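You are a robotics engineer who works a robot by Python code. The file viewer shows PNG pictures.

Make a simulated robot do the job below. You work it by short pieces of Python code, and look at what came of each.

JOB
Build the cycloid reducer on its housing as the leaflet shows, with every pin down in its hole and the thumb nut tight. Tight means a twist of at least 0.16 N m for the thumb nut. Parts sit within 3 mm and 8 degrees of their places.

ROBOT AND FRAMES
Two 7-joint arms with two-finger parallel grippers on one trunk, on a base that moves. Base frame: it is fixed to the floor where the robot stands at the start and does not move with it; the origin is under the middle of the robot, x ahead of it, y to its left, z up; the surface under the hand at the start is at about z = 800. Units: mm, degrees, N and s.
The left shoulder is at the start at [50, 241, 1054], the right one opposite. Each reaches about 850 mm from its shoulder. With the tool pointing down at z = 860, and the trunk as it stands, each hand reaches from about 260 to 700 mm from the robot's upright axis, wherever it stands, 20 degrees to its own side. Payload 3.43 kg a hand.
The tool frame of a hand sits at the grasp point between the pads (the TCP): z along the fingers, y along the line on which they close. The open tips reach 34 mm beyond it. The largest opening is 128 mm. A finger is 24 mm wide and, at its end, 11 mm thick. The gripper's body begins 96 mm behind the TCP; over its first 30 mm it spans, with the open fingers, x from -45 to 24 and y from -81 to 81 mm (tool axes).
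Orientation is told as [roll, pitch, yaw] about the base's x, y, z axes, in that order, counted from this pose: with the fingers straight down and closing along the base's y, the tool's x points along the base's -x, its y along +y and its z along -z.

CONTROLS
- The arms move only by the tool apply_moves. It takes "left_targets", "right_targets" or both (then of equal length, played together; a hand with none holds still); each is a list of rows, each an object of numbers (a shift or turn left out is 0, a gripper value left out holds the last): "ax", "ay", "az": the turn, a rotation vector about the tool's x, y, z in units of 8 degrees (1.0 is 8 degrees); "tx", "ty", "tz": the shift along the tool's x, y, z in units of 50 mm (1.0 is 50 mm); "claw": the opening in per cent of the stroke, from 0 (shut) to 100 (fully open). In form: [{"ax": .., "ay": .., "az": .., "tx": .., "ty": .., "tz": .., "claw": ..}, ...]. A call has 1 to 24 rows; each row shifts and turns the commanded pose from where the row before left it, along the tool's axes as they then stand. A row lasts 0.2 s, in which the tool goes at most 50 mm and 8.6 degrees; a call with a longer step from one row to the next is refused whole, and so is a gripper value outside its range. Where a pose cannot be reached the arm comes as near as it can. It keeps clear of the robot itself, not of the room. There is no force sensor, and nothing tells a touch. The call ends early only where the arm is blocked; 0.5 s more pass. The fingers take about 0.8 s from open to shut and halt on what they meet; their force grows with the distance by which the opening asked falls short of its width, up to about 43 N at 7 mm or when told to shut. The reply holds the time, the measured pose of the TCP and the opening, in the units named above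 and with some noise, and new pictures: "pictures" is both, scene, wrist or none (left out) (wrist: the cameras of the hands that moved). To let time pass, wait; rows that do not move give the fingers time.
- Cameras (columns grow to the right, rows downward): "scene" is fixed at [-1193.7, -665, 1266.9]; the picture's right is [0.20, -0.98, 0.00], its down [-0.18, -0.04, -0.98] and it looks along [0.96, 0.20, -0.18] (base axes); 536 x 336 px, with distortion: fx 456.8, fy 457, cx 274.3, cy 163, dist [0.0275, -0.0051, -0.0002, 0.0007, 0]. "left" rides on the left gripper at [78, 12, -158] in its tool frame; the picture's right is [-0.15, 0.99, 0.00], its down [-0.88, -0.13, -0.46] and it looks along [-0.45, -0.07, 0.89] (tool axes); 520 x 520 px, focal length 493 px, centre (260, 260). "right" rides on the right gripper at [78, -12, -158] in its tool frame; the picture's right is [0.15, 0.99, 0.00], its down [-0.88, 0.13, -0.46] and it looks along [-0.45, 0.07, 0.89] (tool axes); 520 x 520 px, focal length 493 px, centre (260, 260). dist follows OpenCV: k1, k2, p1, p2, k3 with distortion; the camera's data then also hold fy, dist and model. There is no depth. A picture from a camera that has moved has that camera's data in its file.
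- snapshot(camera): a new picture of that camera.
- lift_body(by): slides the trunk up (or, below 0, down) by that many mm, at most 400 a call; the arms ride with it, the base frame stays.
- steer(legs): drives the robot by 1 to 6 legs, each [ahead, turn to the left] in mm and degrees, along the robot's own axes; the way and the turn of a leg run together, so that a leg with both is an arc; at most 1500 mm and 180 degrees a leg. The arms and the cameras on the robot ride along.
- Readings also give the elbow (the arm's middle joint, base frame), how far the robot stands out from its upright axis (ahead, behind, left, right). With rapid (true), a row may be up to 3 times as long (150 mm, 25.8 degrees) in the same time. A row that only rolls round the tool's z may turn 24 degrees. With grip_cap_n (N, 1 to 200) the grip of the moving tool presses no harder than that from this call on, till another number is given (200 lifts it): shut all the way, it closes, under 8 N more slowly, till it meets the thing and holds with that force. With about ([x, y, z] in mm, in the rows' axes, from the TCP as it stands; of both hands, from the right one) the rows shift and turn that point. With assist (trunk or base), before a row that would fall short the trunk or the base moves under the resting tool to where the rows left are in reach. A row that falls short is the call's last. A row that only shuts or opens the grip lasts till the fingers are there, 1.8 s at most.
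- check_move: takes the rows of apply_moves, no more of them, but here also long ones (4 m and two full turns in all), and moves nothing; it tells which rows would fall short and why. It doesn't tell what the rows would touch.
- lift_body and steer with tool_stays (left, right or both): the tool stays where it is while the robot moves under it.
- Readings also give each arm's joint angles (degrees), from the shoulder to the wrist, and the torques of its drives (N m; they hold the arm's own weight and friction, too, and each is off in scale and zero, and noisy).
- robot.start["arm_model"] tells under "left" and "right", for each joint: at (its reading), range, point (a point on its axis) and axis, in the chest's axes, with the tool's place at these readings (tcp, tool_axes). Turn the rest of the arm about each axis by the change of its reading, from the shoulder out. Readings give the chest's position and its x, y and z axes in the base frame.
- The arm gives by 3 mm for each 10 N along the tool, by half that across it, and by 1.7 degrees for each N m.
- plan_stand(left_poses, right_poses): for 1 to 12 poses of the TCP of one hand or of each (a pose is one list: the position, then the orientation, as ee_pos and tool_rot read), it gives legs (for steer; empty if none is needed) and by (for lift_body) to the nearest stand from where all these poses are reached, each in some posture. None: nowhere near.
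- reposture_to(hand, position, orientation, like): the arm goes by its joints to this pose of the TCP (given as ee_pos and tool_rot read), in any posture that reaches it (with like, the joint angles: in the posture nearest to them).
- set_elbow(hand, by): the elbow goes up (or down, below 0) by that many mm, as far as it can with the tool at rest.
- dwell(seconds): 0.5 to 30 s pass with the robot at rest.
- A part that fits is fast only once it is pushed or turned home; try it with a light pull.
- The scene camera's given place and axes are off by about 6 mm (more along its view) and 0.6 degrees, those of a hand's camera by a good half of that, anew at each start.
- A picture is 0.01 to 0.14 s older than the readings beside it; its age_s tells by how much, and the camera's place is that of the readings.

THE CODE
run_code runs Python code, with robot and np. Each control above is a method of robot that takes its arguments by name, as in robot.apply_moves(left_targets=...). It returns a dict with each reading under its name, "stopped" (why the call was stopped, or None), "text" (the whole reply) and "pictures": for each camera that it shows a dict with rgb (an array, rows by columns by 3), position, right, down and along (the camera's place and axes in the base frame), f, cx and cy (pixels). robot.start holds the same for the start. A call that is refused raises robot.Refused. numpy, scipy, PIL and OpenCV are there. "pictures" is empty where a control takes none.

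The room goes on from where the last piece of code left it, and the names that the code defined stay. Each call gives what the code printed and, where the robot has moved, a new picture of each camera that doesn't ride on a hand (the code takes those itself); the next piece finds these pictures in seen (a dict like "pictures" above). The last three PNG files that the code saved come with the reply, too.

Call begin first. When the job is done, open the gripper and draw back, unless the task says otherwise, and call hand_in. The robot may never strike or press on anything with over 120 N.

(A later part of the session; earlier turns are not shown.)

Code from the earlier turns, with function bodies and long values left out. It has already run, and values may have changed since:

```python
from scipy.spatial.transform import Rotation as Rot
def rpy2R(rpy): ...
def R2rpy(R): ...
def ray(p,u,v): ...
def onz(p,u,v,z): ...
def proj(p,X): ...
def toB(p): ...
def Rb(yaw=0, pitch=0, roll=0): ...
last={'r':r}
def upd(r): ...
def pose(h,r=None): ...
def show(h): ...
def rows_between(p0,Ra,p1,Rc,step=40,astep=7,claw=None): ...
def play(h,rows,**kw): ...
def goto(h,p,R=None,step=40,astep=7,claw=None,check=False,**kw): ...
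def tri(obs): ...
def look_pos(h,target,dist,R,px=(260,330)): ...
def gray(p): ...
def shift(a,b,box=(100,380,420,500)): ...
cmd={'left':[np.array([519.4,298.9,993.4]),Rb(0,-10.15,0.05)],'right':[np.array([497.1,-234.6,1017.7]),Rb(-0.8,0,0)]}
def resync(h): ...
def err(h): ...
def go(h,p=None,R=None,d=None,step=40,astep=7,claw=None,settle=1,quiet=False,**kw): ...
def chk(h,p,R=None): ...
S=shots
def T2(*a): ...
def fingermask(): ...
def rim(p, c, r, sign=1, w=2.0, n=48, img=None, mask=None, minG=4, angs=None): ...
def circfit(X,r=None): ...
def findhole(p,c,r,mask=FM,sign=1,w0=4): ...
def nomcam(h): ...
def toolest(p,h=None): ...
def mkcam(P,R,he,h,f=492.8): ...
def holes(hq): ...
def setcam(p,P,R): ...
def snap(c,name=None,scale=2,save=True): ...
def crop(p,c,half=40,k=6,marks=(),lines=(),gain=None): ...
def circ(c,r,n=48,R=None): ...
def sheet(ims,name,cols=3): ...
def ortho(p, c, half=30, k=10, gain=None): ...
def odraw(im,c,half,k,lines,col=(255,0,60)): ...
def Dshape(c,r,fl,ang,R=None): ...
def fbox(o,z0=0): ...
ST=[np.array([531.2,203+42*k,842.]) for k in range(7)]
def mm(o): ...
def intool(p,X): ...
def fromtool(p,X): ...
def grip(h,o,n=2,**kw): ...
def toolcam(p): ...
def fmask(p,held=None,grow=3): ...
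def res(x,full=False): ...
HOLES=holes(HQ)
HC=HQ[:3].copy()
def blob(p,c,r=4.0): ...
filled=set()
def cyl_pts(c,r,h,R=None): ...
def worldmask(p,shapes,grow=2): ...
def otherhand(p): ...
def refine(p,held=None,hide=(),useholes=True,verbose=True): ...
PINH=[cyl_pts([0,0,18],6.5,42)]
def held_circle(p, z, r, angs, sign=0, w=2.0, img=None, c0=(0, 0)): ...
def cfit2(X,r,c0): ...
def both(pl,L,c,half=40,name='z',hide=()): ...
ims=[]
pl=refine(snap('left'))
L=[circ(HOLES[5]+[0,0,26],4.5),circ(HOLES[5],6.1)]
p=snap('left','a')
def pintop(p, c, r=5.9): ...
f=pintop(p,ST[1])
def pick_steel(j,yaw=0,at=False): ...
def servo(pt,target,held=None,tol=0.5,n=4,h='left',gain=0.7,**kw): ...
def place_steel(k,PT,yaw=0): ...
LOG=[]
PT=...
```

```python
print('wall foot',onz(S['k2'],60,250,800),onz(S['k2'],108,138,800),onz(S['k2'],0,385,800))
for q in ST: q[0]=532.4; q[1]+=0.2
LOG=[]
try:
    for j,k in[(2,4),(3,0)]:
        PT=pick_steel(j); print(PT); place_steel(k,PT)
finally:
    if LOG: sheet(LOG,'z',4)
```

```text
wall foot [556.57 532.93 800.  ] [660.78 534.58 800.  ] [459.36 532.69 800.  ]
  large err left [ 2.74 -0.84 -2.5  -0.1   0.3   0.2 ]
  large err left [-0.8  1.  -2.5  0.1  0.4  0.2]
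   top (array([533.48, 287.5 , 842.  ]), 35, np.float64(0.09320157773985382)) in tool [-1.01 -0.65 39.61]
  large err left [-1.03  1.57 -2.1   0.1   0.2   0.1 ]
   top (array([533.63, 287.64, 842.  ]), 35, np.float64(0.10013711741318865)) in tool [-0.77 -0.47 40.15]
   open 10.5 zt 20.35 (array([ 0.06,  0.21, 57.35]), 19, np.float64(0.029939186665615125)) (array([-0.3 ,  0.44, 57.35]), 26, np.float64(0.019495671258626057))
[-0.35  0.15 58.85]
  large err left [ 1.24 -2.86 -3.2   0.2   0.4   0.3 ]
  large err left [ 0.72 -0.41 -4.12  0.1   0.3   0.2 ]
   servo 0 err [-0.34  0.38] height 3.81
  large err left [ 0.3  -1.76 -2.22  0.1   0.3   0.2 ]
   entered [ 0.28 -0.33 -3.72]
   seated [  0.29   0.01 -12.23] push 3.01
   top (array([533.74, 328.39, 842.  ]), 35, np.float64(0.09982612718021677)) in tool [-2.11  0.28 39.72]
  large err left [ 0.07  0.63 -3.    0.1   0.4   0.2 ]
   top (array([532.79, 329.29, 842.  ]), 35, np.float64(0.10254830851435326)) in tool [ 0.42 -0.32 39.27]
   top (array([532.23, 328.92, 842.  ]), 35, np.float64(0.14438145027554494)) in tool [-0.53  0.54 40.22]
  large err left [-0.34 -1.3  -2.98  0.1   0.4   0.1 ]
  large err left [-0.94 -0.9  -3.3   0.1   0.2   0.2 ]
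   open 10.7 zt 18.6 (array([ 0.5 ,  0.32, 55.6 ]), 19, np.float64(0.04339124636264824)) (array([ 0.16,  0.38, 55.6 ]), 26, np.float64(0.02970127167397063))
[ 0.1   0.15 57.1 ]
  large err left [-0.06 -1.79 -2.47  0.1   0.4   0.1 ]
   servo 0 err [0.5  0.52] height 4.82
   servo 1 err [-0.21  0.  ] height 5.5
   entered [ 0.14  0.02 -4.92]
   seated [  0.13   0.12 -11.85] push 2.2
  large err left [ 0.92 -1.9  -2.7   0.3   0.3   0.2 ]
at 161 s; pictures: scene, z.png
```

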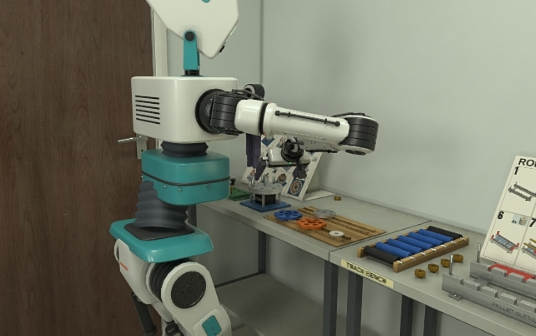

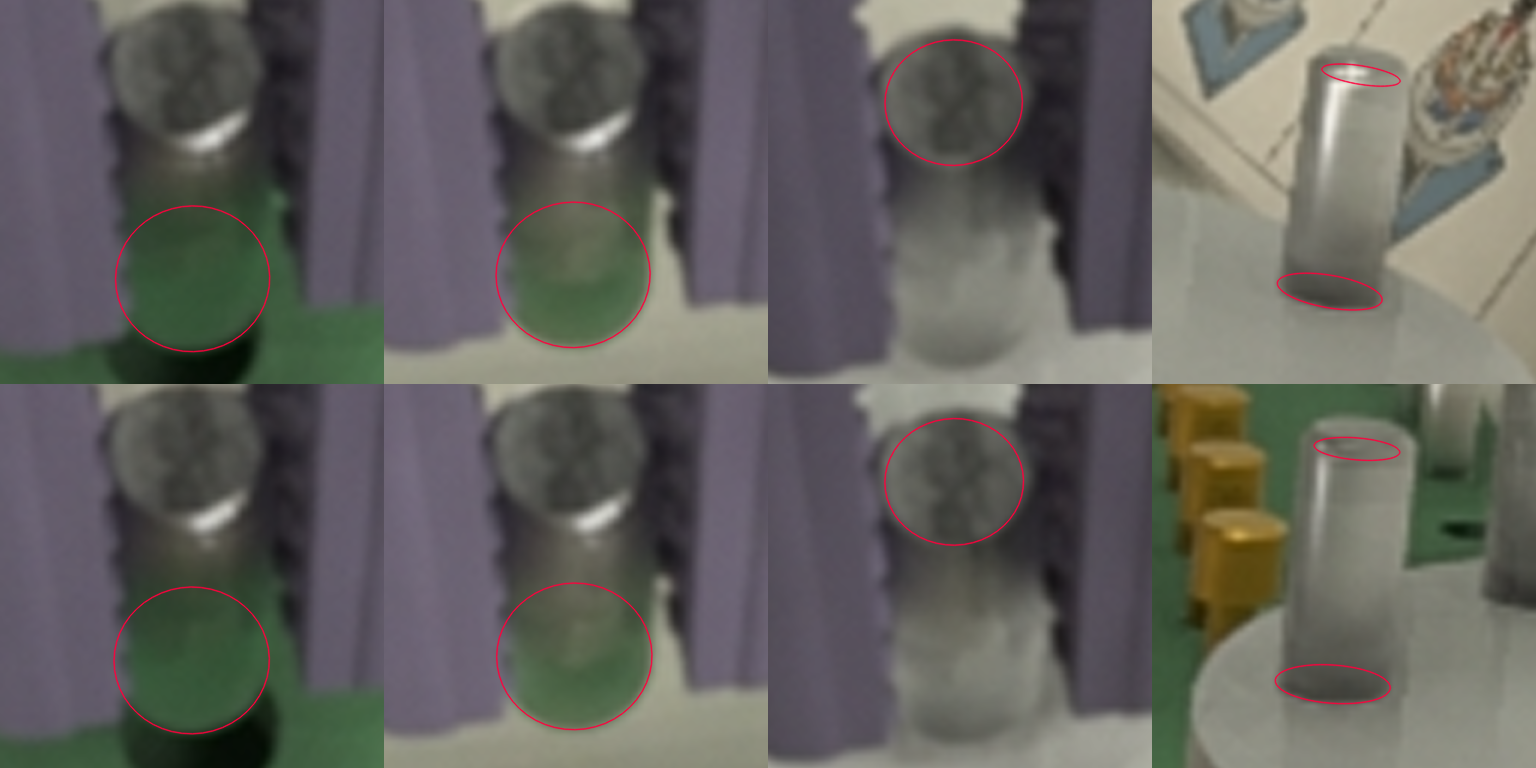

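```python
cmd['left'][0]+=np.array([0.3,-0.8,-2.5]); cmd['left'][1]=Rot.from_rotvec(np.radians([0.15,0.3,0.2])).as_matrix()@cmd['left'][1]
def pick_steel(j,yaw=90):
    R=Rb(yaw)
    go('left',[ST[j][0],ST[j][1],960],R,claw=mm(26),quiet=True,astep=8)
    go('left',[ST[j][0],ST[j][1],886],settle=2)
    for i in range(3):
        p=snap('left'); f=pintop(p,ST[j]+[0,0,1.5]); t=intool(p,f[0]); print('   top',f,'in tool',t)
        if i==0: LOG.append(crop(p,ST[j],32,6,lines=[circ(f[0]-[0,0,1.5],5.9)]))
        assert f[1]>20 and np.linalg.norm(f[0]-ST[j])<3.5
        e=f[0]-fromtool(p,[0,0,t[2]]); e[2]=0
        if np.linalg.norm(e)<0.7 or i==2: break
        go('left',d=e*0.9,settle=2,quiet=True)
    go('left',d=e*0.5+[0,0,861.5-p['P'][2]],step=10,settle=2,quiet=True)
    o=grip('left',0,grip_cap_n=25); p=snap('left'); zt=p['P'][2]-842
    assert 9.5<o<12,o
    go('left',d=[0,0,25],step=8,settle=2,quiet=True); p3=snap('left')
    go('left',d=[0,0,70],quiet=True); go('left',[531,240,985],Rb(0),astep=8,quiet=True)
    p4=snap('left')
    a=held_circle(p3,zt+37,5.9,np.arange(-60,35,5)); b=held_circle(p4,zt+37,5.9,np.arange(-80,50,5))
    print('   open',o,'zt',round(zt,2),a,b)
    LOG.extend([crop(toolcam(q),[0,0,40],32,6,lines=[circ(c[0],5.9)]) for q,c in((p4,b),)])
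    cands=[c[0][0]+off for c,off in((a,-0.35),(b,-0.1)) if c[1]>=14 and c[2]<0.12 and abs(c[0][1]-0.2)<0.7]
    assert cands and max(cands)-min(cands)<0.9
    return np.array([np.mean(cands),0.15,zt+38.5])
LOG=[]
try:
    for j,k in[(4,3),(5,1)]:
        PT=pick_steel(j); print(PT); place_steel(k,PT)
finally:
    if LOG: sheet(LOG,'z',4)
```

```text
left [532.4 371.2 886. ] err [ 2.06  0.18  0.   -0.1  -0.2  -0.2 ] open 25.7 q6,7 [83.1, -72.6] elb [ 244.  442. 1156.]
   top (array([532.78, 371.28, 843.5 ]), 35, np.float64(0.1517297332014227)) in tool [ 1.07  2.11 41.85]
   top (array([532.66, 370.52, 843.5 ]), 35, np.float64(0.0528268397601952)) in tool [-0.08 -0.5  41.86]
  large err left [ 2.85  0.1  -0.15 -0.1  -0.2  -0.2 ]
  large err left [ 3.09 -0.48  0.85 -0.1  -0.2  -0.2 ]
   open 10.9 zt 19.2 (array([-0.03,  0.58, 56.2 ]), 19, np.float64(0.027462986865163685)) (array([-0.39,  0.31, 56.2 ]), 26, np.float64(0.012514751736349528))
[-0.43  0.15 57.7 ]
   servo 0 err [-2.18  0.87] height 7.2
   servo 1 err [ 0.89 -0.27] height 7.1
   servo 2 err [-0.    0.13] height 6.88
   entered [ 0.05  0.01 -5.06]
   seated [  0.12  -0.07 -12.56] push 1.35
  large err left [ 2.43  0.71 -2.2  -0.2  -0.1  -0.1 ]
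   top (array([532.35, 412.63, 843.5 ]), 35, np.float64(0.10635456077335892)) in tool [ 1.48  2.59 39.98]
   top (array([532.24, 413.3 , 843.5 ]), 35, np.float64(0.14194800946890407)) in tool [-0.45  0.05 40.93]
  large err left [ 2.5   0.79 -2.56 -0.2  -0.1  -0.1 ]
   open 10.6 zt 18.47 (array([ 0.48,  0.33, 55.47]), 19, np.float64(0.004041736394354345)) (array([ 0.12,  0.19, 55.47]), 26, np.float64(0.022972125704468382))
[ 0.08  0.15 56.97]
  large err left [ 1.12 -0.09 -4.5  -0.   -0.1  -0.  ]
  large err left [ 0.02 -0.64 -3.64 -0.1   0.   -0.3 ]
   servo 0 err [ 0.   -0.22] height 2.81
   entered [ 1.73 -0.18  0.04]
Traceback (most recent call last):
  File "code39", line 29, in <module>
    PT=pick_steel(j); print(PT); place_steel(k,PT)
                                 ~~~~~~~~~~~^^^^^^
  File "code37", line 42, in place_steel
    assert X[2]<HC[2]-2.5
           ^^^^^^^^^^^^^^
AssertionError
at 201 s; pictures: scene, z.png
```

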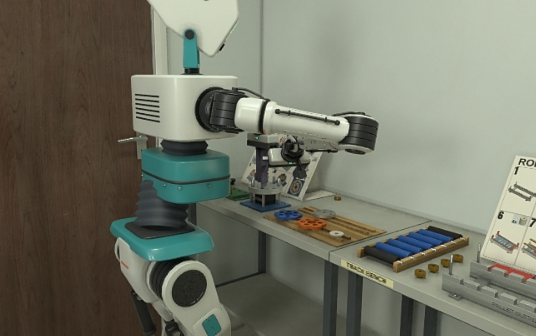

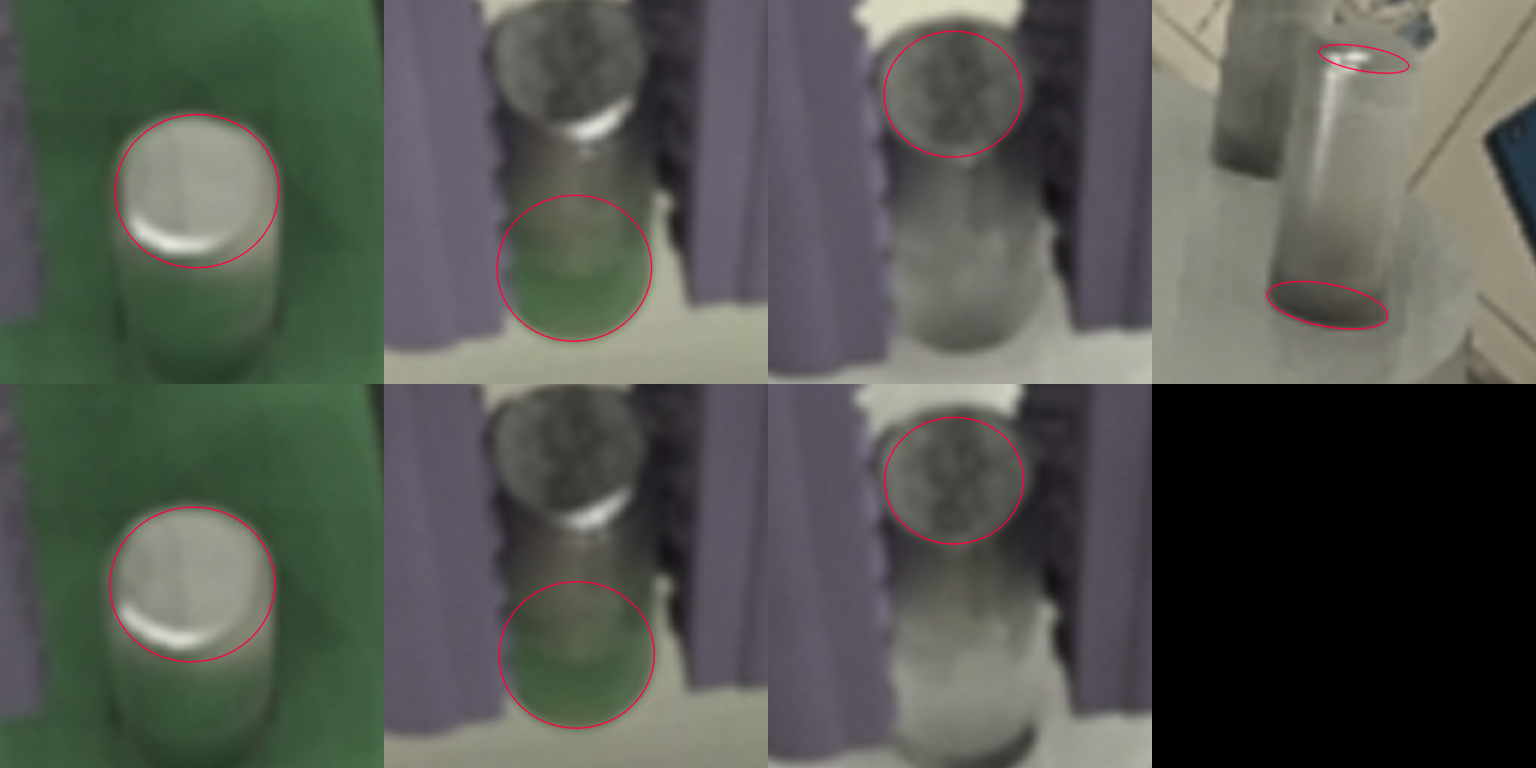

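```python
def adapt(h,g=0.6):
    e=err(h); cmd[h][0]=cmd[h][0]+g*e[:3]
def insert_steel(k,PT):
    held=[cyl_pts([PT[0],0,PT[2]-40],6.5,42)]
    for tr in range(3):
        p,X,e=servo(PT,HOLES[k],held,tol=0.55,n=5)
        dz0=p['P'][2]-cmd['left'][0][2]
        go('left',d=e*0.5+[0,0,HC[2]-3.5-X[2]],step=2.5,settle=2,quiet=True)
        p=refine(snap('left'),held=held,verbose=False); X=fromtool(p,PT); print('   entered',X-HOLES[k])
        if X[2]<HC[2]-2: break
        go('left',d=[0,0,7],settle=2,quiet=True)
    LOG.append(crop(toolcam(p),[0,0,35],32,6,lines=[circ(PT-[0,0,38.5],4.5)]))
    assert X[2]<HC[2]-2
    go('left',d=[0,0,863.1-2.5-X[2]],step=2.5,settle=2,quiet=True)
    p=refine(snap('left'),held=held,verbose=False); X=fromtool(p,PT); print('   seated',X-HOLES[k],'push',round(p['P'][2]-cmd['left'][0][2]-dz0,2))
    assert X[2]<864.3
    go('left',d=[0,0,2],quiet=True,settle=0); grip('left',26,n=1); go('left',d=[0,0,30],step=15,quiet=True); filled.add(k); adapt('left')
    pr=refine(snap('right'),verbose=False)
    LOG.append(crop(pr,HOLES[k]+[0,0,12],32,6,lines=[circ(HOLES[k]+[0,0,28],4.5),circ(HOLES[k],6.1)]))
    go('left',d=[0,0,985-cmd['left'][0][2]],quiet=True); adapt('left')
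def place_steel(k,PT,yaw=0):
    go('left',[HOLES[k][0]+PT[0],HOLES[k][1],990],Rb(yaw),quiet=True); adapt('left')
    go('left',d=[0,0,HC[2]+PT[2]+6-cmd['left'][0][2]],step=20,settle=2,quiet=True)
    insert_steel(k,PT)
LOG=[]
try:
    go('left',d=[0,0,8],settle=2); adapt('left',0.8)
    insert_steel(1,PT)
    PT=pick_steel(6); print(PT); show('left'); place_steel(2,PT)
finally:
    if LOG: sheet(LOG,'z',3)
pl=refine(snap('left','a')); pr=refine(snap('right','b'))
```

```text
large err left [ 0.8   1.32 -3.13 -0.2  -0.2  -0.1 ]
   servo 0 err [-0.64 -0.51] height 5.08
   servo 1 err [-0.21  0.09] height 5.6
   entered [ 0.17 -0.22 -3.86]
  large err left [-1.39 -0.96  2.88  0.1  -0.   -0.1 ]
   seated [  0.19  -0.27 -11.83] push 2.78
  large err left [ 2.7  -0.81  1.9   0.1  -0.4  -0.1 ]
   top (array([532.05, 455.83, 843.5 ]), 35, np.float64(0.05277929585343255)) in tool [-1.13  3.19 44.24]
  large err left [ 2.83 -2.33  1.3   0.1  -0.4  -0.1 ]
   top (array([532.38, 454.82, 843.5 ]), 35, np.float64(0.052025193627221356)) in tool [-0.2   0.01 43.66]
  large err left [ 2.18 -0.88  1.76  0.1  -0.4  -0.1 ]
  large err left [ 2.52 -1.32  1.6   0.1  -0.1  -0.2 ]
   open 10.7 zt 19.68 (array([ 0.49,  0.06, 56.68]), 19, np.float64(0.04094557798964704)) (array([ 0.09, -0.01, 56.68]), 26, np.float64(0.004306586348743036))
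[ 0.06  0.15 58.18]
left pos [533.5 238.7 986.6] rpy [ 0.1 -0.1 -0.2] open 10.7 q [77.8, 62.3, -69.4, 104.3, -93.3, 100.8, -138.9] elb [ 300.  420. 1166.] chestz 1194.7 t 220.5
   servo 0 err [-2.02  2.79] height 4.95
   servo 1 err [ 0.32 -0.97] height 5.98
   servo 2 err [ 0.42 -0.88] height 5.77
   servo 3 err [1.32 0.36] height 6.62
   servo 4 err [-1.01  0.04] height 6.34
   entered [ 0.49  0.14 -2.86]
  large err left [ 0.26 -0.83  3.3   0.1  -0.1   0.  ]
   seated [  0.49   0.07 -12.68] push 2.93
   refine left [ 0.33  0.16 -0.44 -0.01 -0.    0.01] [118, 24, 24] med 0.16
   refine right [-0.78 -0.02  0.3  -0.06  0.01  0.04] [62, 24, 13, 24] med 0.27
at 232 s; pictures: scene, z.png, a.png, b.png
```

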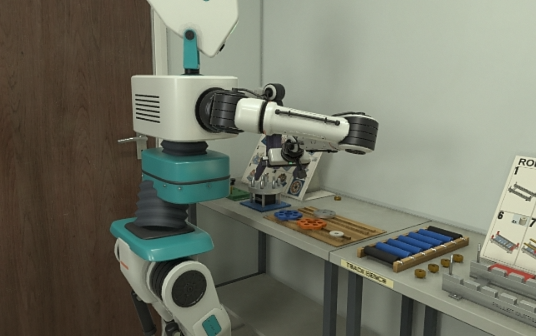

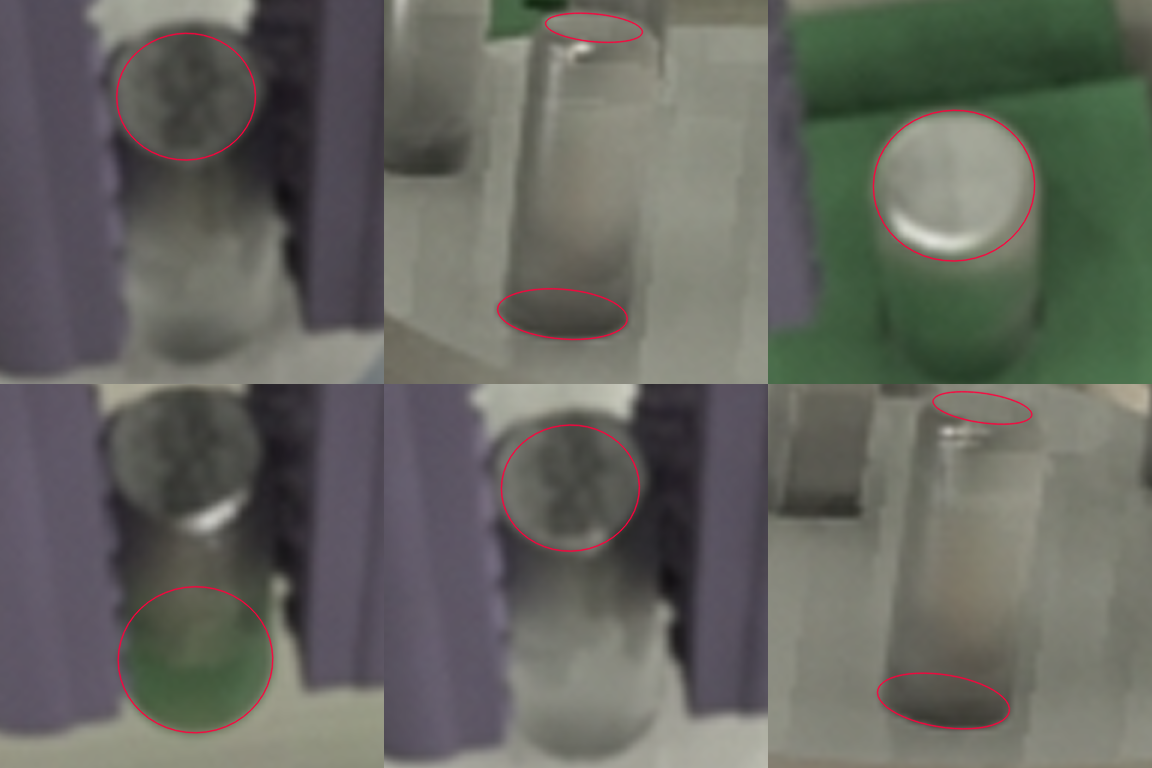

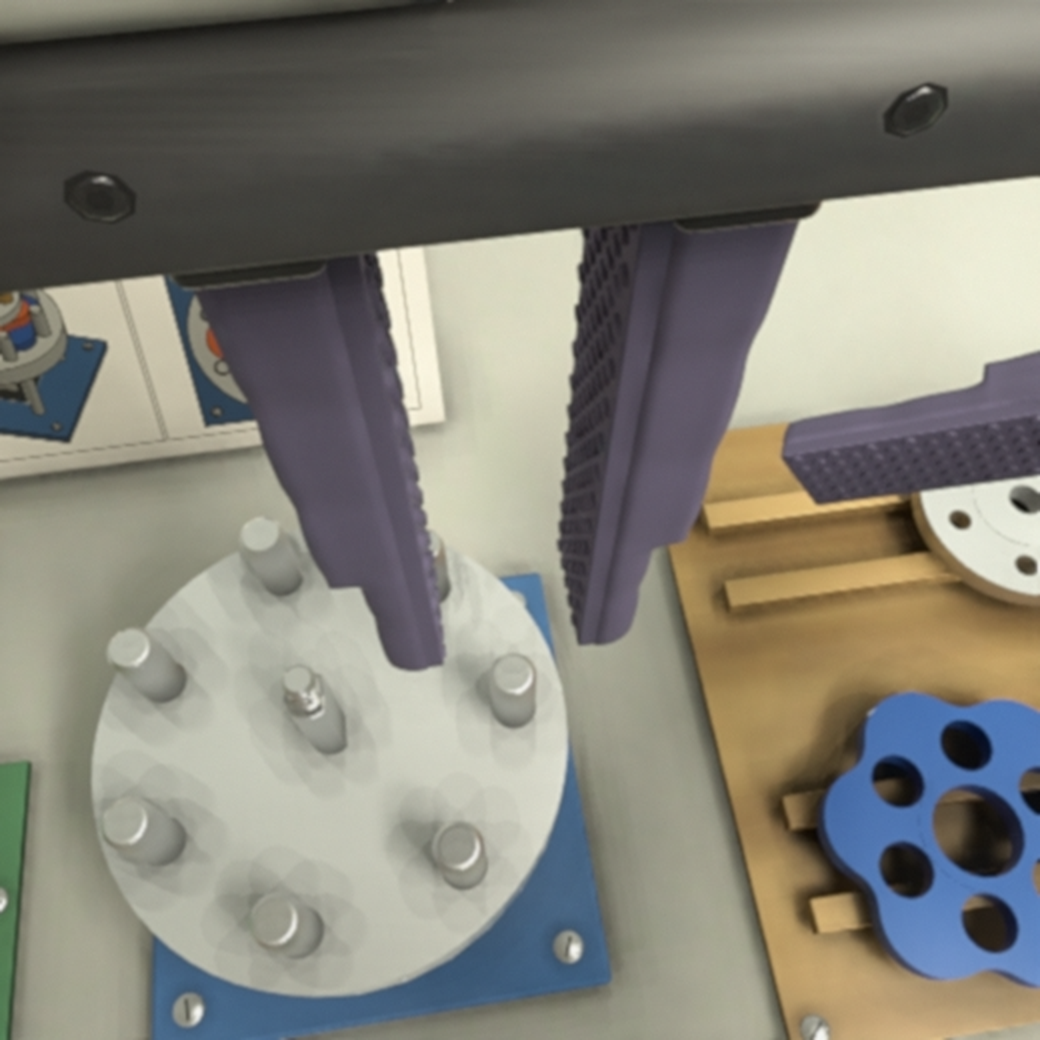

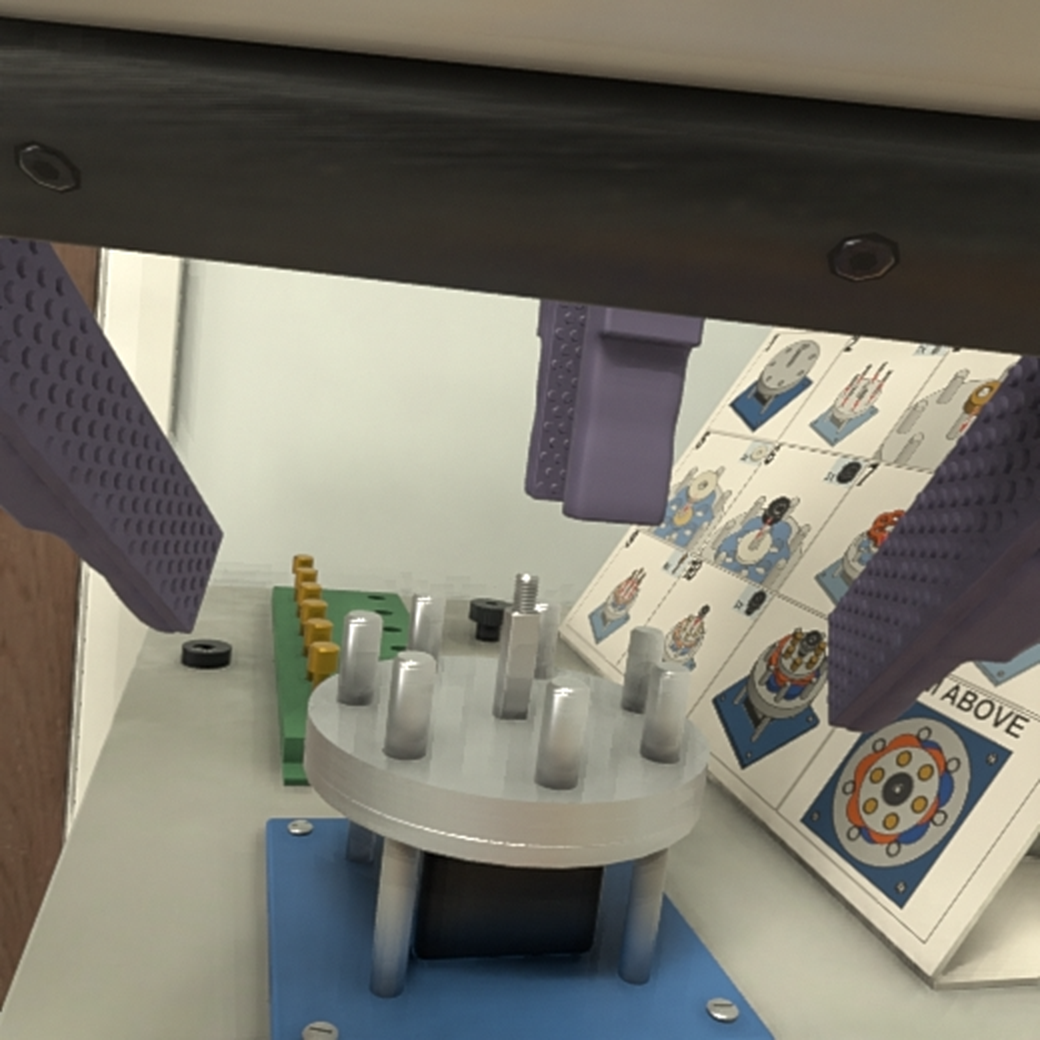

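```python
go('left',[470,180,1000],claw=mm(50)); adapt('left')
go('right',d=[0,-60,50]); go('right',[490,-170,960],Rb(0,0),astep=8); snap('right','b1')
go('right',[520,-300,960],Rb(0,0)); snap('right','b2')
R=Rb(25,-35); P=[690,-130,960]; print(chk('right',P,R)); go('right',P,R); snap('right','b3'); show('right')
```

```text
left [ 470.  180. 1000.] err [-0.02 -0.58 -1.   -0.1  -0.2  -0.2 ] open 49.6 q6,7 [101.8, -121.9] elb [ 299.  421. 1172.]
   right [ 479.95 -132.6  1001.82] err [ 0.67 -1.62 -1.02  0.15 -0.18 -0.16] open 128.2 q6,7 [11.5, -170.3] elb [ 310. -573. 1253.]
   right [ 490. -170.  960.] err [-0.06 -0.84 -0.4   0.1   0.2   0.1 ] open 128.2 q6,7 [68.3, -105.9] elb [ 398. -438. 1300.]
   right [ 520. -300.  960.] err [ 0.41 -1.05 -0.7   0.1   0.1   0.5 ] open 128.2 q6,7 [71.2, -124.5] elb [ 347. -527. 1288.]
every row is in reach
   right [ 690. -130.  960.] err [-0.17 -1.11  0.9   0.15  0.07  0.01] open 128.2 q6,7 [43.0, -126.4] elb [ 416. -425. 1259.]
right pos [ 689.8 -131.1  960.9] rpy [  0.2 -35.   24.9] open 128.2 q [106.3, 20.8, -118.3, 89.7, -103.1, 43.0, -126.4] elb [ 416. -425. 1259.] chestz 1184.2 t 241.2
at 241 s; pictures: scene, b1.png, b2.png, b3.png
```

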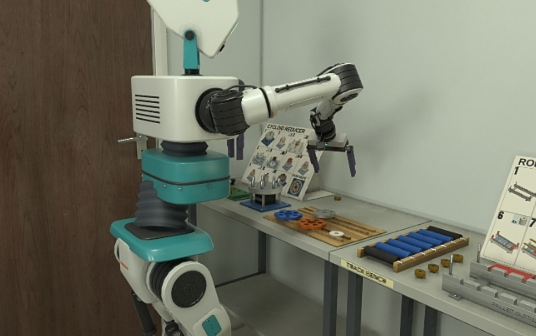

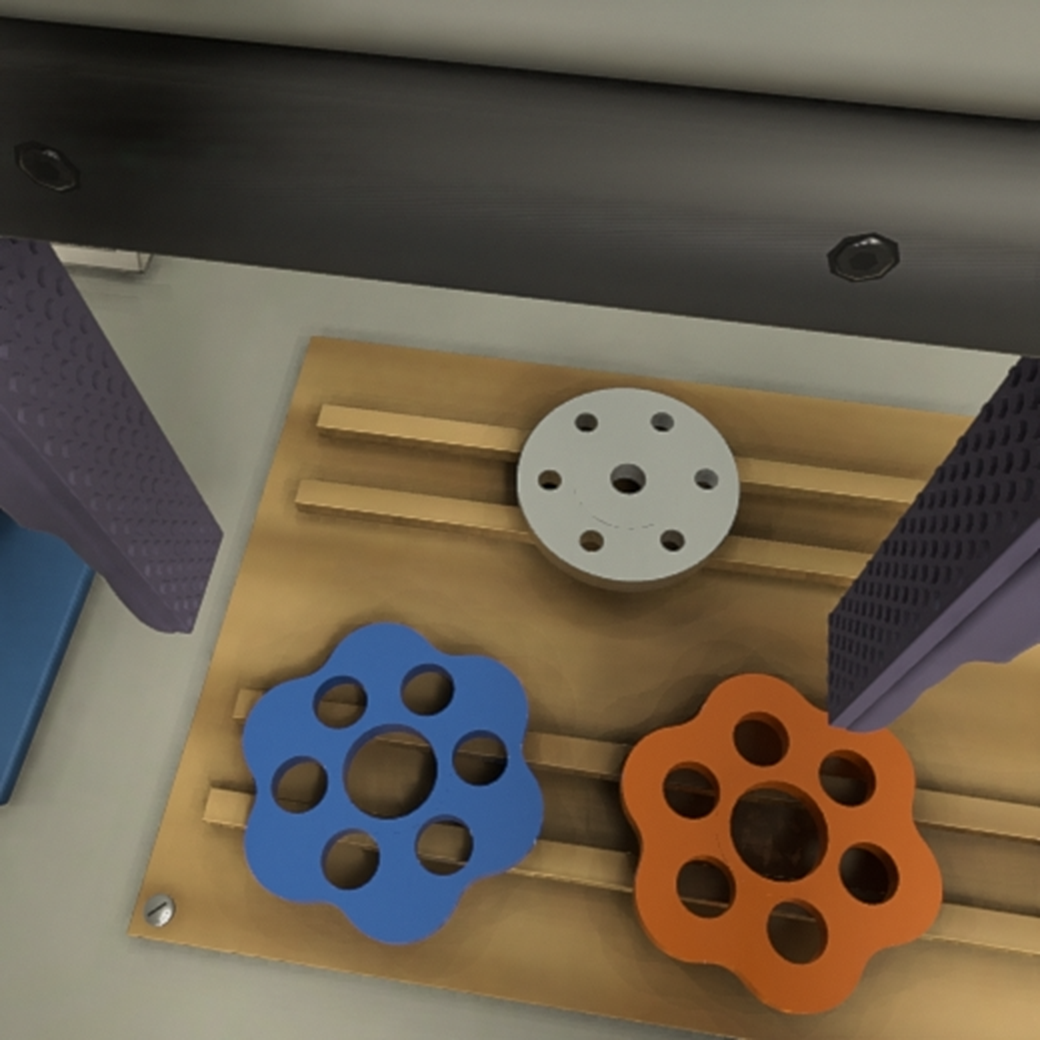

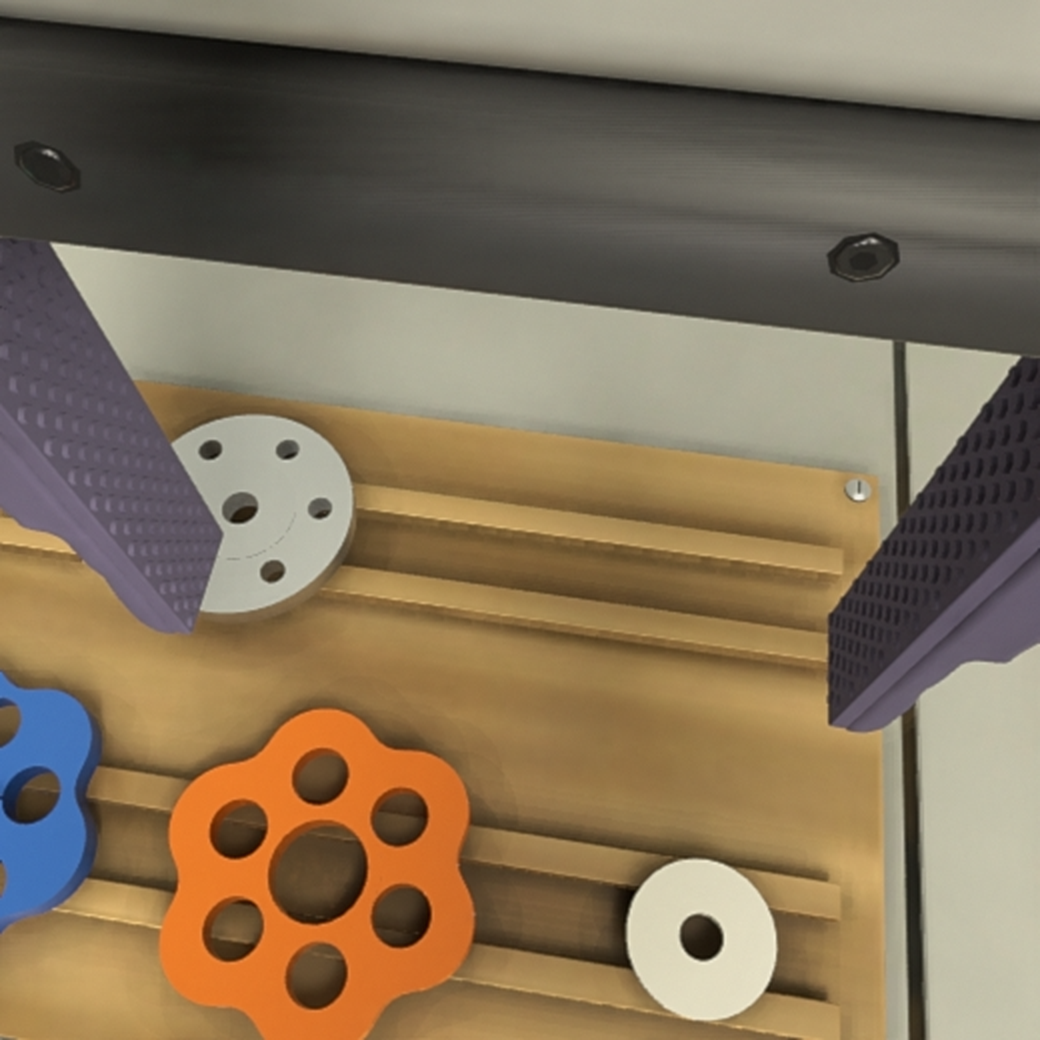

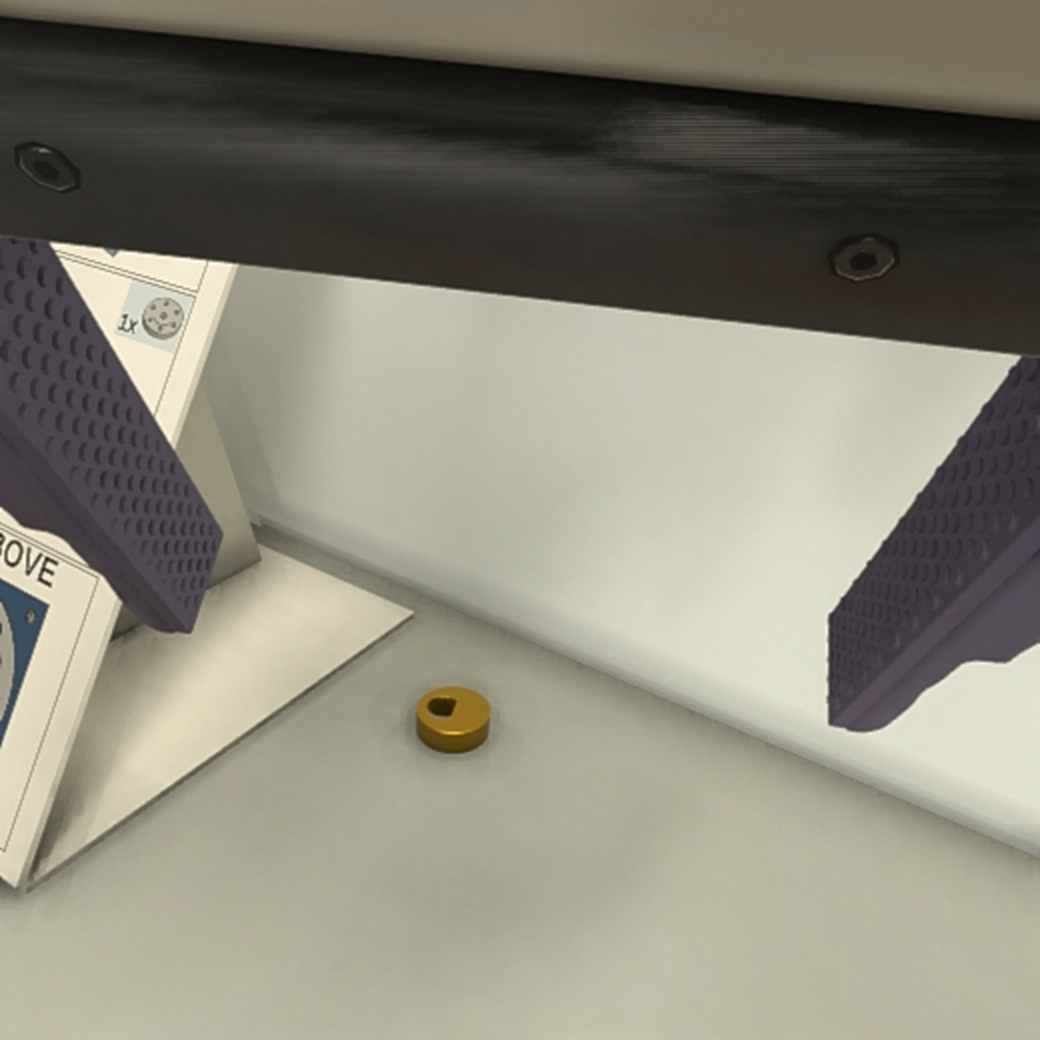

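```python
p=S['b3']
print('cam',T2(('b3',453,711),('s1',740,355),('e1',768,422),('d6',643,399)))
for n,(u,v) in dict(back1=(420,595),back2=(1040,860),back3=(700,715),foot_back=(414,617),foot_front=(25,890)).items(): print(n,onz(p,u/2,v/2,800.5))
print('leaflet edge',T2(('b3',25,885),('e1',652,586),('e8',872,862),('d10',578,345)))
print('flange',T2(('b1',628,478),('b2',240,508)),'orange',T2(('b1',779,832),('b2',318,871)), 'washer',onz(S['b2'],702/2,937/2,812))
CB=np.array([800,-45,806.])
for yaw,pit in[(35,-35),(45,-35),(45,-45),(55,-40),(60,-30)]:
    R=Rb(yaw,pit); P=CB-R@[0,0,24]
    pts=np.array([[x_,y_,z_] for x_ in(-45,24) for y_ in(-81,81) for z_ in(-96,-126)])@R.T+P
    print(yaw,pit,P,'max v',pts[np.argmax(pts[:,1])],'max u',pts[:,0].max(),chk('right',P,R)[:330])
sheet([crop(p,[800,-45,808],30,10)],'z',1)
```

```text
cam [805.41 -44.7  808.16]
back1 [872.84  20.62 800.5 ]
back2 [ 872.76 -246.2   800.5 ]
back3 [ 872.61 -119.54  800.5 ]
foot_back [856.66  11.74 800.5 ]
foot_front [667.72  13.4  800.5 ]
leaflet edge [667.07  12.05 804.03]
flange [ 586.81 -195.65  822.62] orange [ 476.6  -250.9   822.02] washer [ 476.81 -362.03  812.  ]
35 -35 [788.72 -52.9  825.66] max v [727.35   3.02 930.11] max u 820.2735873221078 right hand would fall short: row 4 (row 4: joint 7 at its end (1 is at the shoulder); short by 16.0 mm and 1.0 degrees; another posture of the arm reaches the last pose; with assist the robot looks for a place from which the rows are in reach)
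45 -35 [790.27 -54.73 825.66] max v [720.12 -10.33 930.11] max u 834.6713331956743 right hand would fall short: row 3, 4 (row 3: joint 7 at its end (1 is at the shoulder); short by 7.0 mm and 1.0 degrees; the last pose is in reach with the trunk moved by -50.0 mm; with assist the robot looks for a place from which the rows are in reach)
45 -45 [788.   -57.   822.97] max v [705.22 -25.22 922.67] max u 819.7756492761104 right hand would fall short: row 4 (row 4: joint 7 at its end (1 is at the shoulder); short by 38.0 mm and 5.0 degrees; another posture of the arm reaches the last pose; with assist the robot looks for a place from which the rows are in reach)
55 -40 [791.15 -57.64 824.39] max v [709.18 -33.49 926.85] max u 841.8811032877366 right hand would fall short: row 3, 4 (row 3: joint 7 at its end (1 is at the shoulder); short by 31.0 mm and 5.0 degrees; the last pose is in reach with the trunk moved by -50.0 mm; with assist the robot looks for a place from which the rows are in reach)
60 -30 [794.   -55.39 826.78] max v [719.34 -22.71 932.42] max u 859.6336292916894 right hand would fall short: row 3, 4 (row 3: joint 7 at its end (1 is at the shoulder); short by 49.0 mm and 9.0 degrees; no clear posture reaches the last pose from here; it does with the base 100.0 mm ahead and 0.0 to the left; with assist the robot looks for a place from which the rows are in reach)
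at 241 s; pictures: scene, z.png
```

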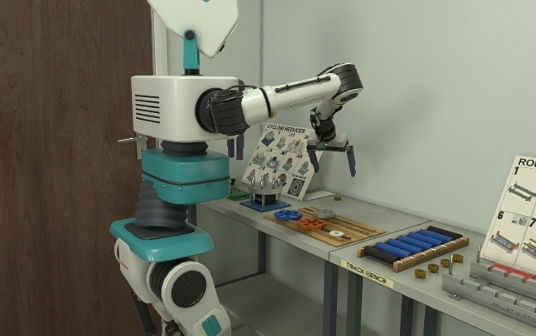

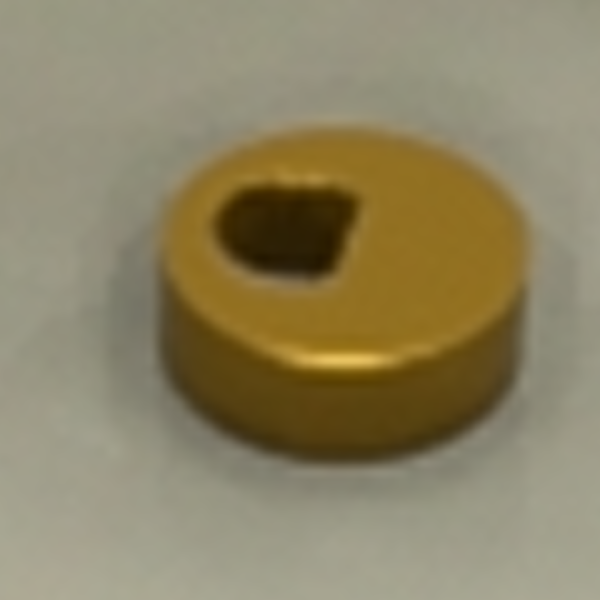

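```python
go('left',[450,170,930]); 
r=upd(robot.lift_body(by=-85,tool_stays='both')); show('left');show('right'); print(err('left'),err('right')); resync('left');resync('right')
CB=np.array([804,-44.7,811.])
def campose(yaw,pit,zc=802.5,fwd=2.0):
    R=Rb(yaw,pit); hd=np.array([np.cos(np.radians(yaw)),np.sin(np.radians(yaw)),0])
    return np.r_[CB[:2],zc]-fwd*hd-R@[12,0,34],R
for yaw,pit in[(45,-35),(50,-35),(45,-40)]:
    P,R=campose(yaw,pit)
    pts=np.array([[x_,y_,z_] for x_ in(-45,24) for y_ in(-81,81) for z_ in(-96,-126)])@R.T+P
    print(yaw,pit,P,'max v',pts[np.argmax(pts[:,1])],'max u',pts[:,0].max(),chk('right',P,R)[:330])
```

```text
left [450. 170. 930.] err [-0.24 -1.55 -0.8   0.    0.   -0.2 ] open 49.6 q6,7 [94.8, -118.9] elb [ 288.  422. 1144.]
left pos [450.4 169.  930.8] rpy [-0.1 -0.2 -0.2] open 49.6 q [82.4, 62.5, -68.1, 124.3, -84.3, 104.4, -117.4] elb [ 299.  416. 1090.] chestz 1102.7 t 244.0
right pos [ 689.8 -131.5  961. ] rpy [  0.2 -35.   24.9] open 128.2 q [114.2, 22.0, -114.2, 89.2, -91.6, 49.3, -134.3] elb [ 401. -430. 1214.] chestz 1102.7 t 244.0
[ 0.37 -1.03  0.8  -0.1  -0.2  -0.2 ] [-0.21 -1.53  1.    0.15  0.07  0.01]
45 -35 [795.75 -52.95 837.23] max v [725.6   -8.55 941.68] max u 840.1520573406497 right hand would fall short: row 3, 4 (row 3: joint 7 at its end (1 is at the shoulder); short by 4.0 mm and 1.0 degrees; another posture of the arm reaches the last pose; with assist the robot looks for a place from which the rows are in reach)
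50 -35 [796.5  -53.64 837.23] max v [722.75 -15.52 941.68] max u 846.8474319465113 right hand would fall short: row 3, 4 (row 3: joint 7 at its end (1 is at the shoulder); short by 20.0 mm and 3.0 degrees; another posture of the arm reaches the last pose; with assist the robot looks for a place from which the rows are in reach)
45 -40 [793.63 -55.07 836.26] max v [717.1  -17.05 938.72] max u 831.6493911802945 right hand would fall short: row 3 (row 3: joint 7 at its end (1 is at the shoulder); short by 39.0 mm and 4.0 degrees; another posture of the arm reaches the last pose; with assist the robot looks for a place from which the rows are in reach)
at 244 s; pictures: scene
```

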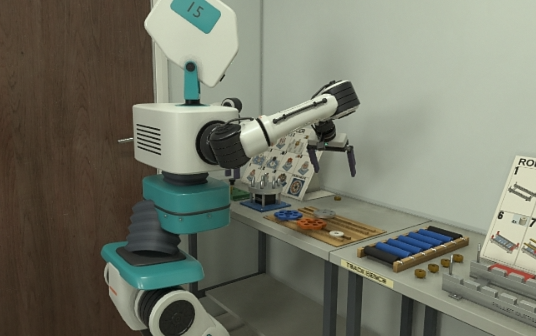

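```python
r=upd(robot.set_elbow(hand='right',by=-130)); show('right'); print(err('right'))
for yaw,pit in[(45,-35),(50,-35),(45,-40)]:
    P,R=campose(yaw,pit); print(yaw,pit,chk('right',P,R)[:330])
```

```text
right pos [ 689.8 -131.4  960.5] rpy [  0.2 -34.8  24.8] open 128.2 q [85.2, 23.9, -74.0, 89.2, -116.1, 76.1, -141.6] elb [ 419. -438. 1084.] chestz 1103.2 t 245.6
[ 0.01  0.14 -0.5  -0.08  0.18 -0.1 ]
45 -35 right hand would fall short: row 3, 4 (row 3: joint 7 at its end (1 is at the shoulder); short by 6.0 mm and 1.0 degrees; another posture of the arm reaches the last pose; with assist the robot looks for a place from which the rows are in reach)
50 -35 right hand would fall short: row 3, 4 (row 3: joint 7 at its end (1 is at the shoulder); short by 18.0 mm and 3.0 degrees; another posture of the arm reaches the last pose; with assist the robot looks for a place from which the rows are in reach)
45 -40 right hand would fall short: row 3 (row 3: joint 7 at its end (1 is at the shoulder); short by 39.0 mm and 4.0 degrees; another posture of the arm reaches the last pose; with assist the robot looks for a place from which the rows are in reach)
at 246 s; pictures: scene
```

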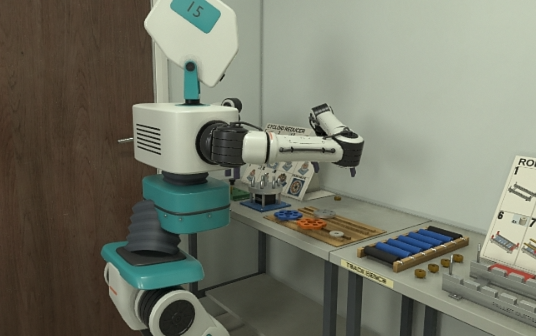

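```python
go('right',[570,-240,975],Rb(0,-5),claw=mm(48),astep=8)
print(chk('right',[570,-240,975],Rb(-130,0)))
go('right',R=Rb(-130,0),astep=8); show('right')
def campose(yaw,pit,zc=802.5,fwd=2.0,C=None):
    C=CB if C is None else C
    R=Rb(yaw-180,pit); hd=np.array([np.cos(np.radians(yaw)),np.sin(np.radians(yaw)),0])
    return np.r_[C[:2],zc]-fwd*hd-R@[-12,0,34],R
for yaw,pit in[(45,35),(50,35),(50,30),(45,30)]:
    P,R=campose(yaw,pit)
    pts=np.array([[x_,y_,z_] for x_ in(-45,24) for y_ in(-81,81) for z_ in(-96,-126)])@R.T+P
    print(yaw,pit,P,'max v',pts[np.argmax(pts[:,1])],'max u',pts[:,0].max(),'cam',P+R@[78,-12,-158],chk('right',P,R)[:330])
```

```text
right [ 570. -240.  975.] err [-0.83  0.72  1.4   0.2  -0.2   0.22] open 47.5 q6,7 [102.5, -119.2] elb [ 394. -487. 1132.]
every row is in reach
   right [ 570. -240.  975.] err [ 0.32  0.91  0.1  -0.06 -0.08 -0.1 ] open 47.5 q6,7 [100.7, 7.9] elb [ 397. -480. 1154.]
right pos [ 570.3 -239.1  975.1] rpy [   0.1    0.  -130.1] open 47.5 q [100.1, 31.8, -84.7, 89.4, -81.5, 100.7, 7.9] elb [ 397. -480. 1154.] chestz 1103.2 t 251.1
45 35 [795.75 -52.95 837.23] max v [713.44 -20.71 929.64] max u 827.9882700685187 cam [ 768.36  -63.37 1011.4 ] every row is in reach
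50 35 [796.5  -53.64 837.23] max v [711.69 -28.7  929.64] max u 835.7900754716256 cam [ 770.12  -66.4  1011.4 ] every row is in reach
50 30 [798.47 -51.29 837.94] max v [718.92 -20.08 933.08] max u 843.0229644157902 cam [ 781.91  -52.35 1013.78] right hand would fall short: row 6 (row 6: joint 4 at its end (1 is at the shoulder); short by 21.0 mm and 2.0 degrees; no clear posture reaches the last pose from here; it does with the base 100.0 mm ahead and 0.0 to the left; it does with the tool turned by [-15.0, -24.0, -11.0] degrees about the base axes; with assist the rob
45 30 [797.91 -50.79 837.94] max v [721.39 -12.76 933.08] max u 835.9449026216603 cam [ 781.33  -50.4  1013.78] right hand would fall short: row 6 (row 6: the arm is stretched; short by 12.0 mm and 1.0 degrees; no clear posture reaches the last pose from here; it does with the base 100.0 mm ahead and 0.0 to the left; it does with the tool turned by [2.0, -30.0, 0.0] degrees about the base axes; with assist the robot looks for a place from
at 251 s; pictures: scene
```

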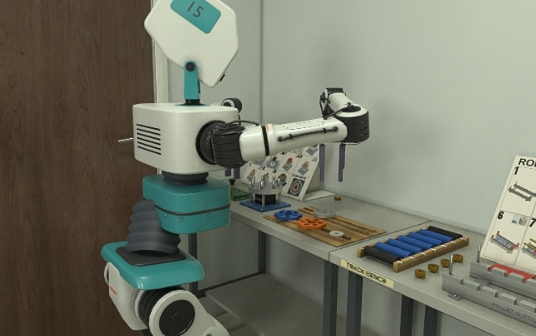

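```python
P,R=campose(45,37); print(P)
go('right',P-R@[0,0,130]+[0,-20,0],R); go('right',P-R@[0,0,45],step=20,settle=2); show('right')
p=snap('right','a')
def brassimg(p): 
    q=p['rgb'].astype(np.float32); return q[...,0]-q[...,2]
X=rim(p,CB,14,0,5,img=p['rgb'][...,2].astype(np.float32),mask=fmask(p)); f=circfit(X); print(f,len(X))
sheet([odraw(ortho(p,CB,25,14),CB,25,14,[circ(f[0],f[1])])],'z',1)
```

```text
[794.89 -53.81 836.88]
   right [ 739.57 -129.13  940.7 ] err [ 1.1  -1.16  0.9  -0.1  -0.24 -0.18] open 47.5 q6,7 [60.9, 1.9] elb [ 423. -430. 1090.]
   right [775.74 -72.96 872.81] err [-0.25 -0.63  0.29 -0.1  -0.24 -0.18] open 47.5 q6,7 [53.9, -4.9] elb [ 437. -356. 1062.]
right pos [775.5 -73.6 873.1] rpy [   0.3   37.1 -135. ] open 47.5 q [81.7, 7.8, -80.9, 50.4, -98.7, 53.9, -4.9] elb [ 437. -356. 1062.] chestz 1103.2 t 254.3
(array([792.69, -31.44, 811.  ]), np.float64(3.8653166701503685), np.float64(0.08568272111820119)) 4
at 255 s; pictures: scene, a.png, z.png
```

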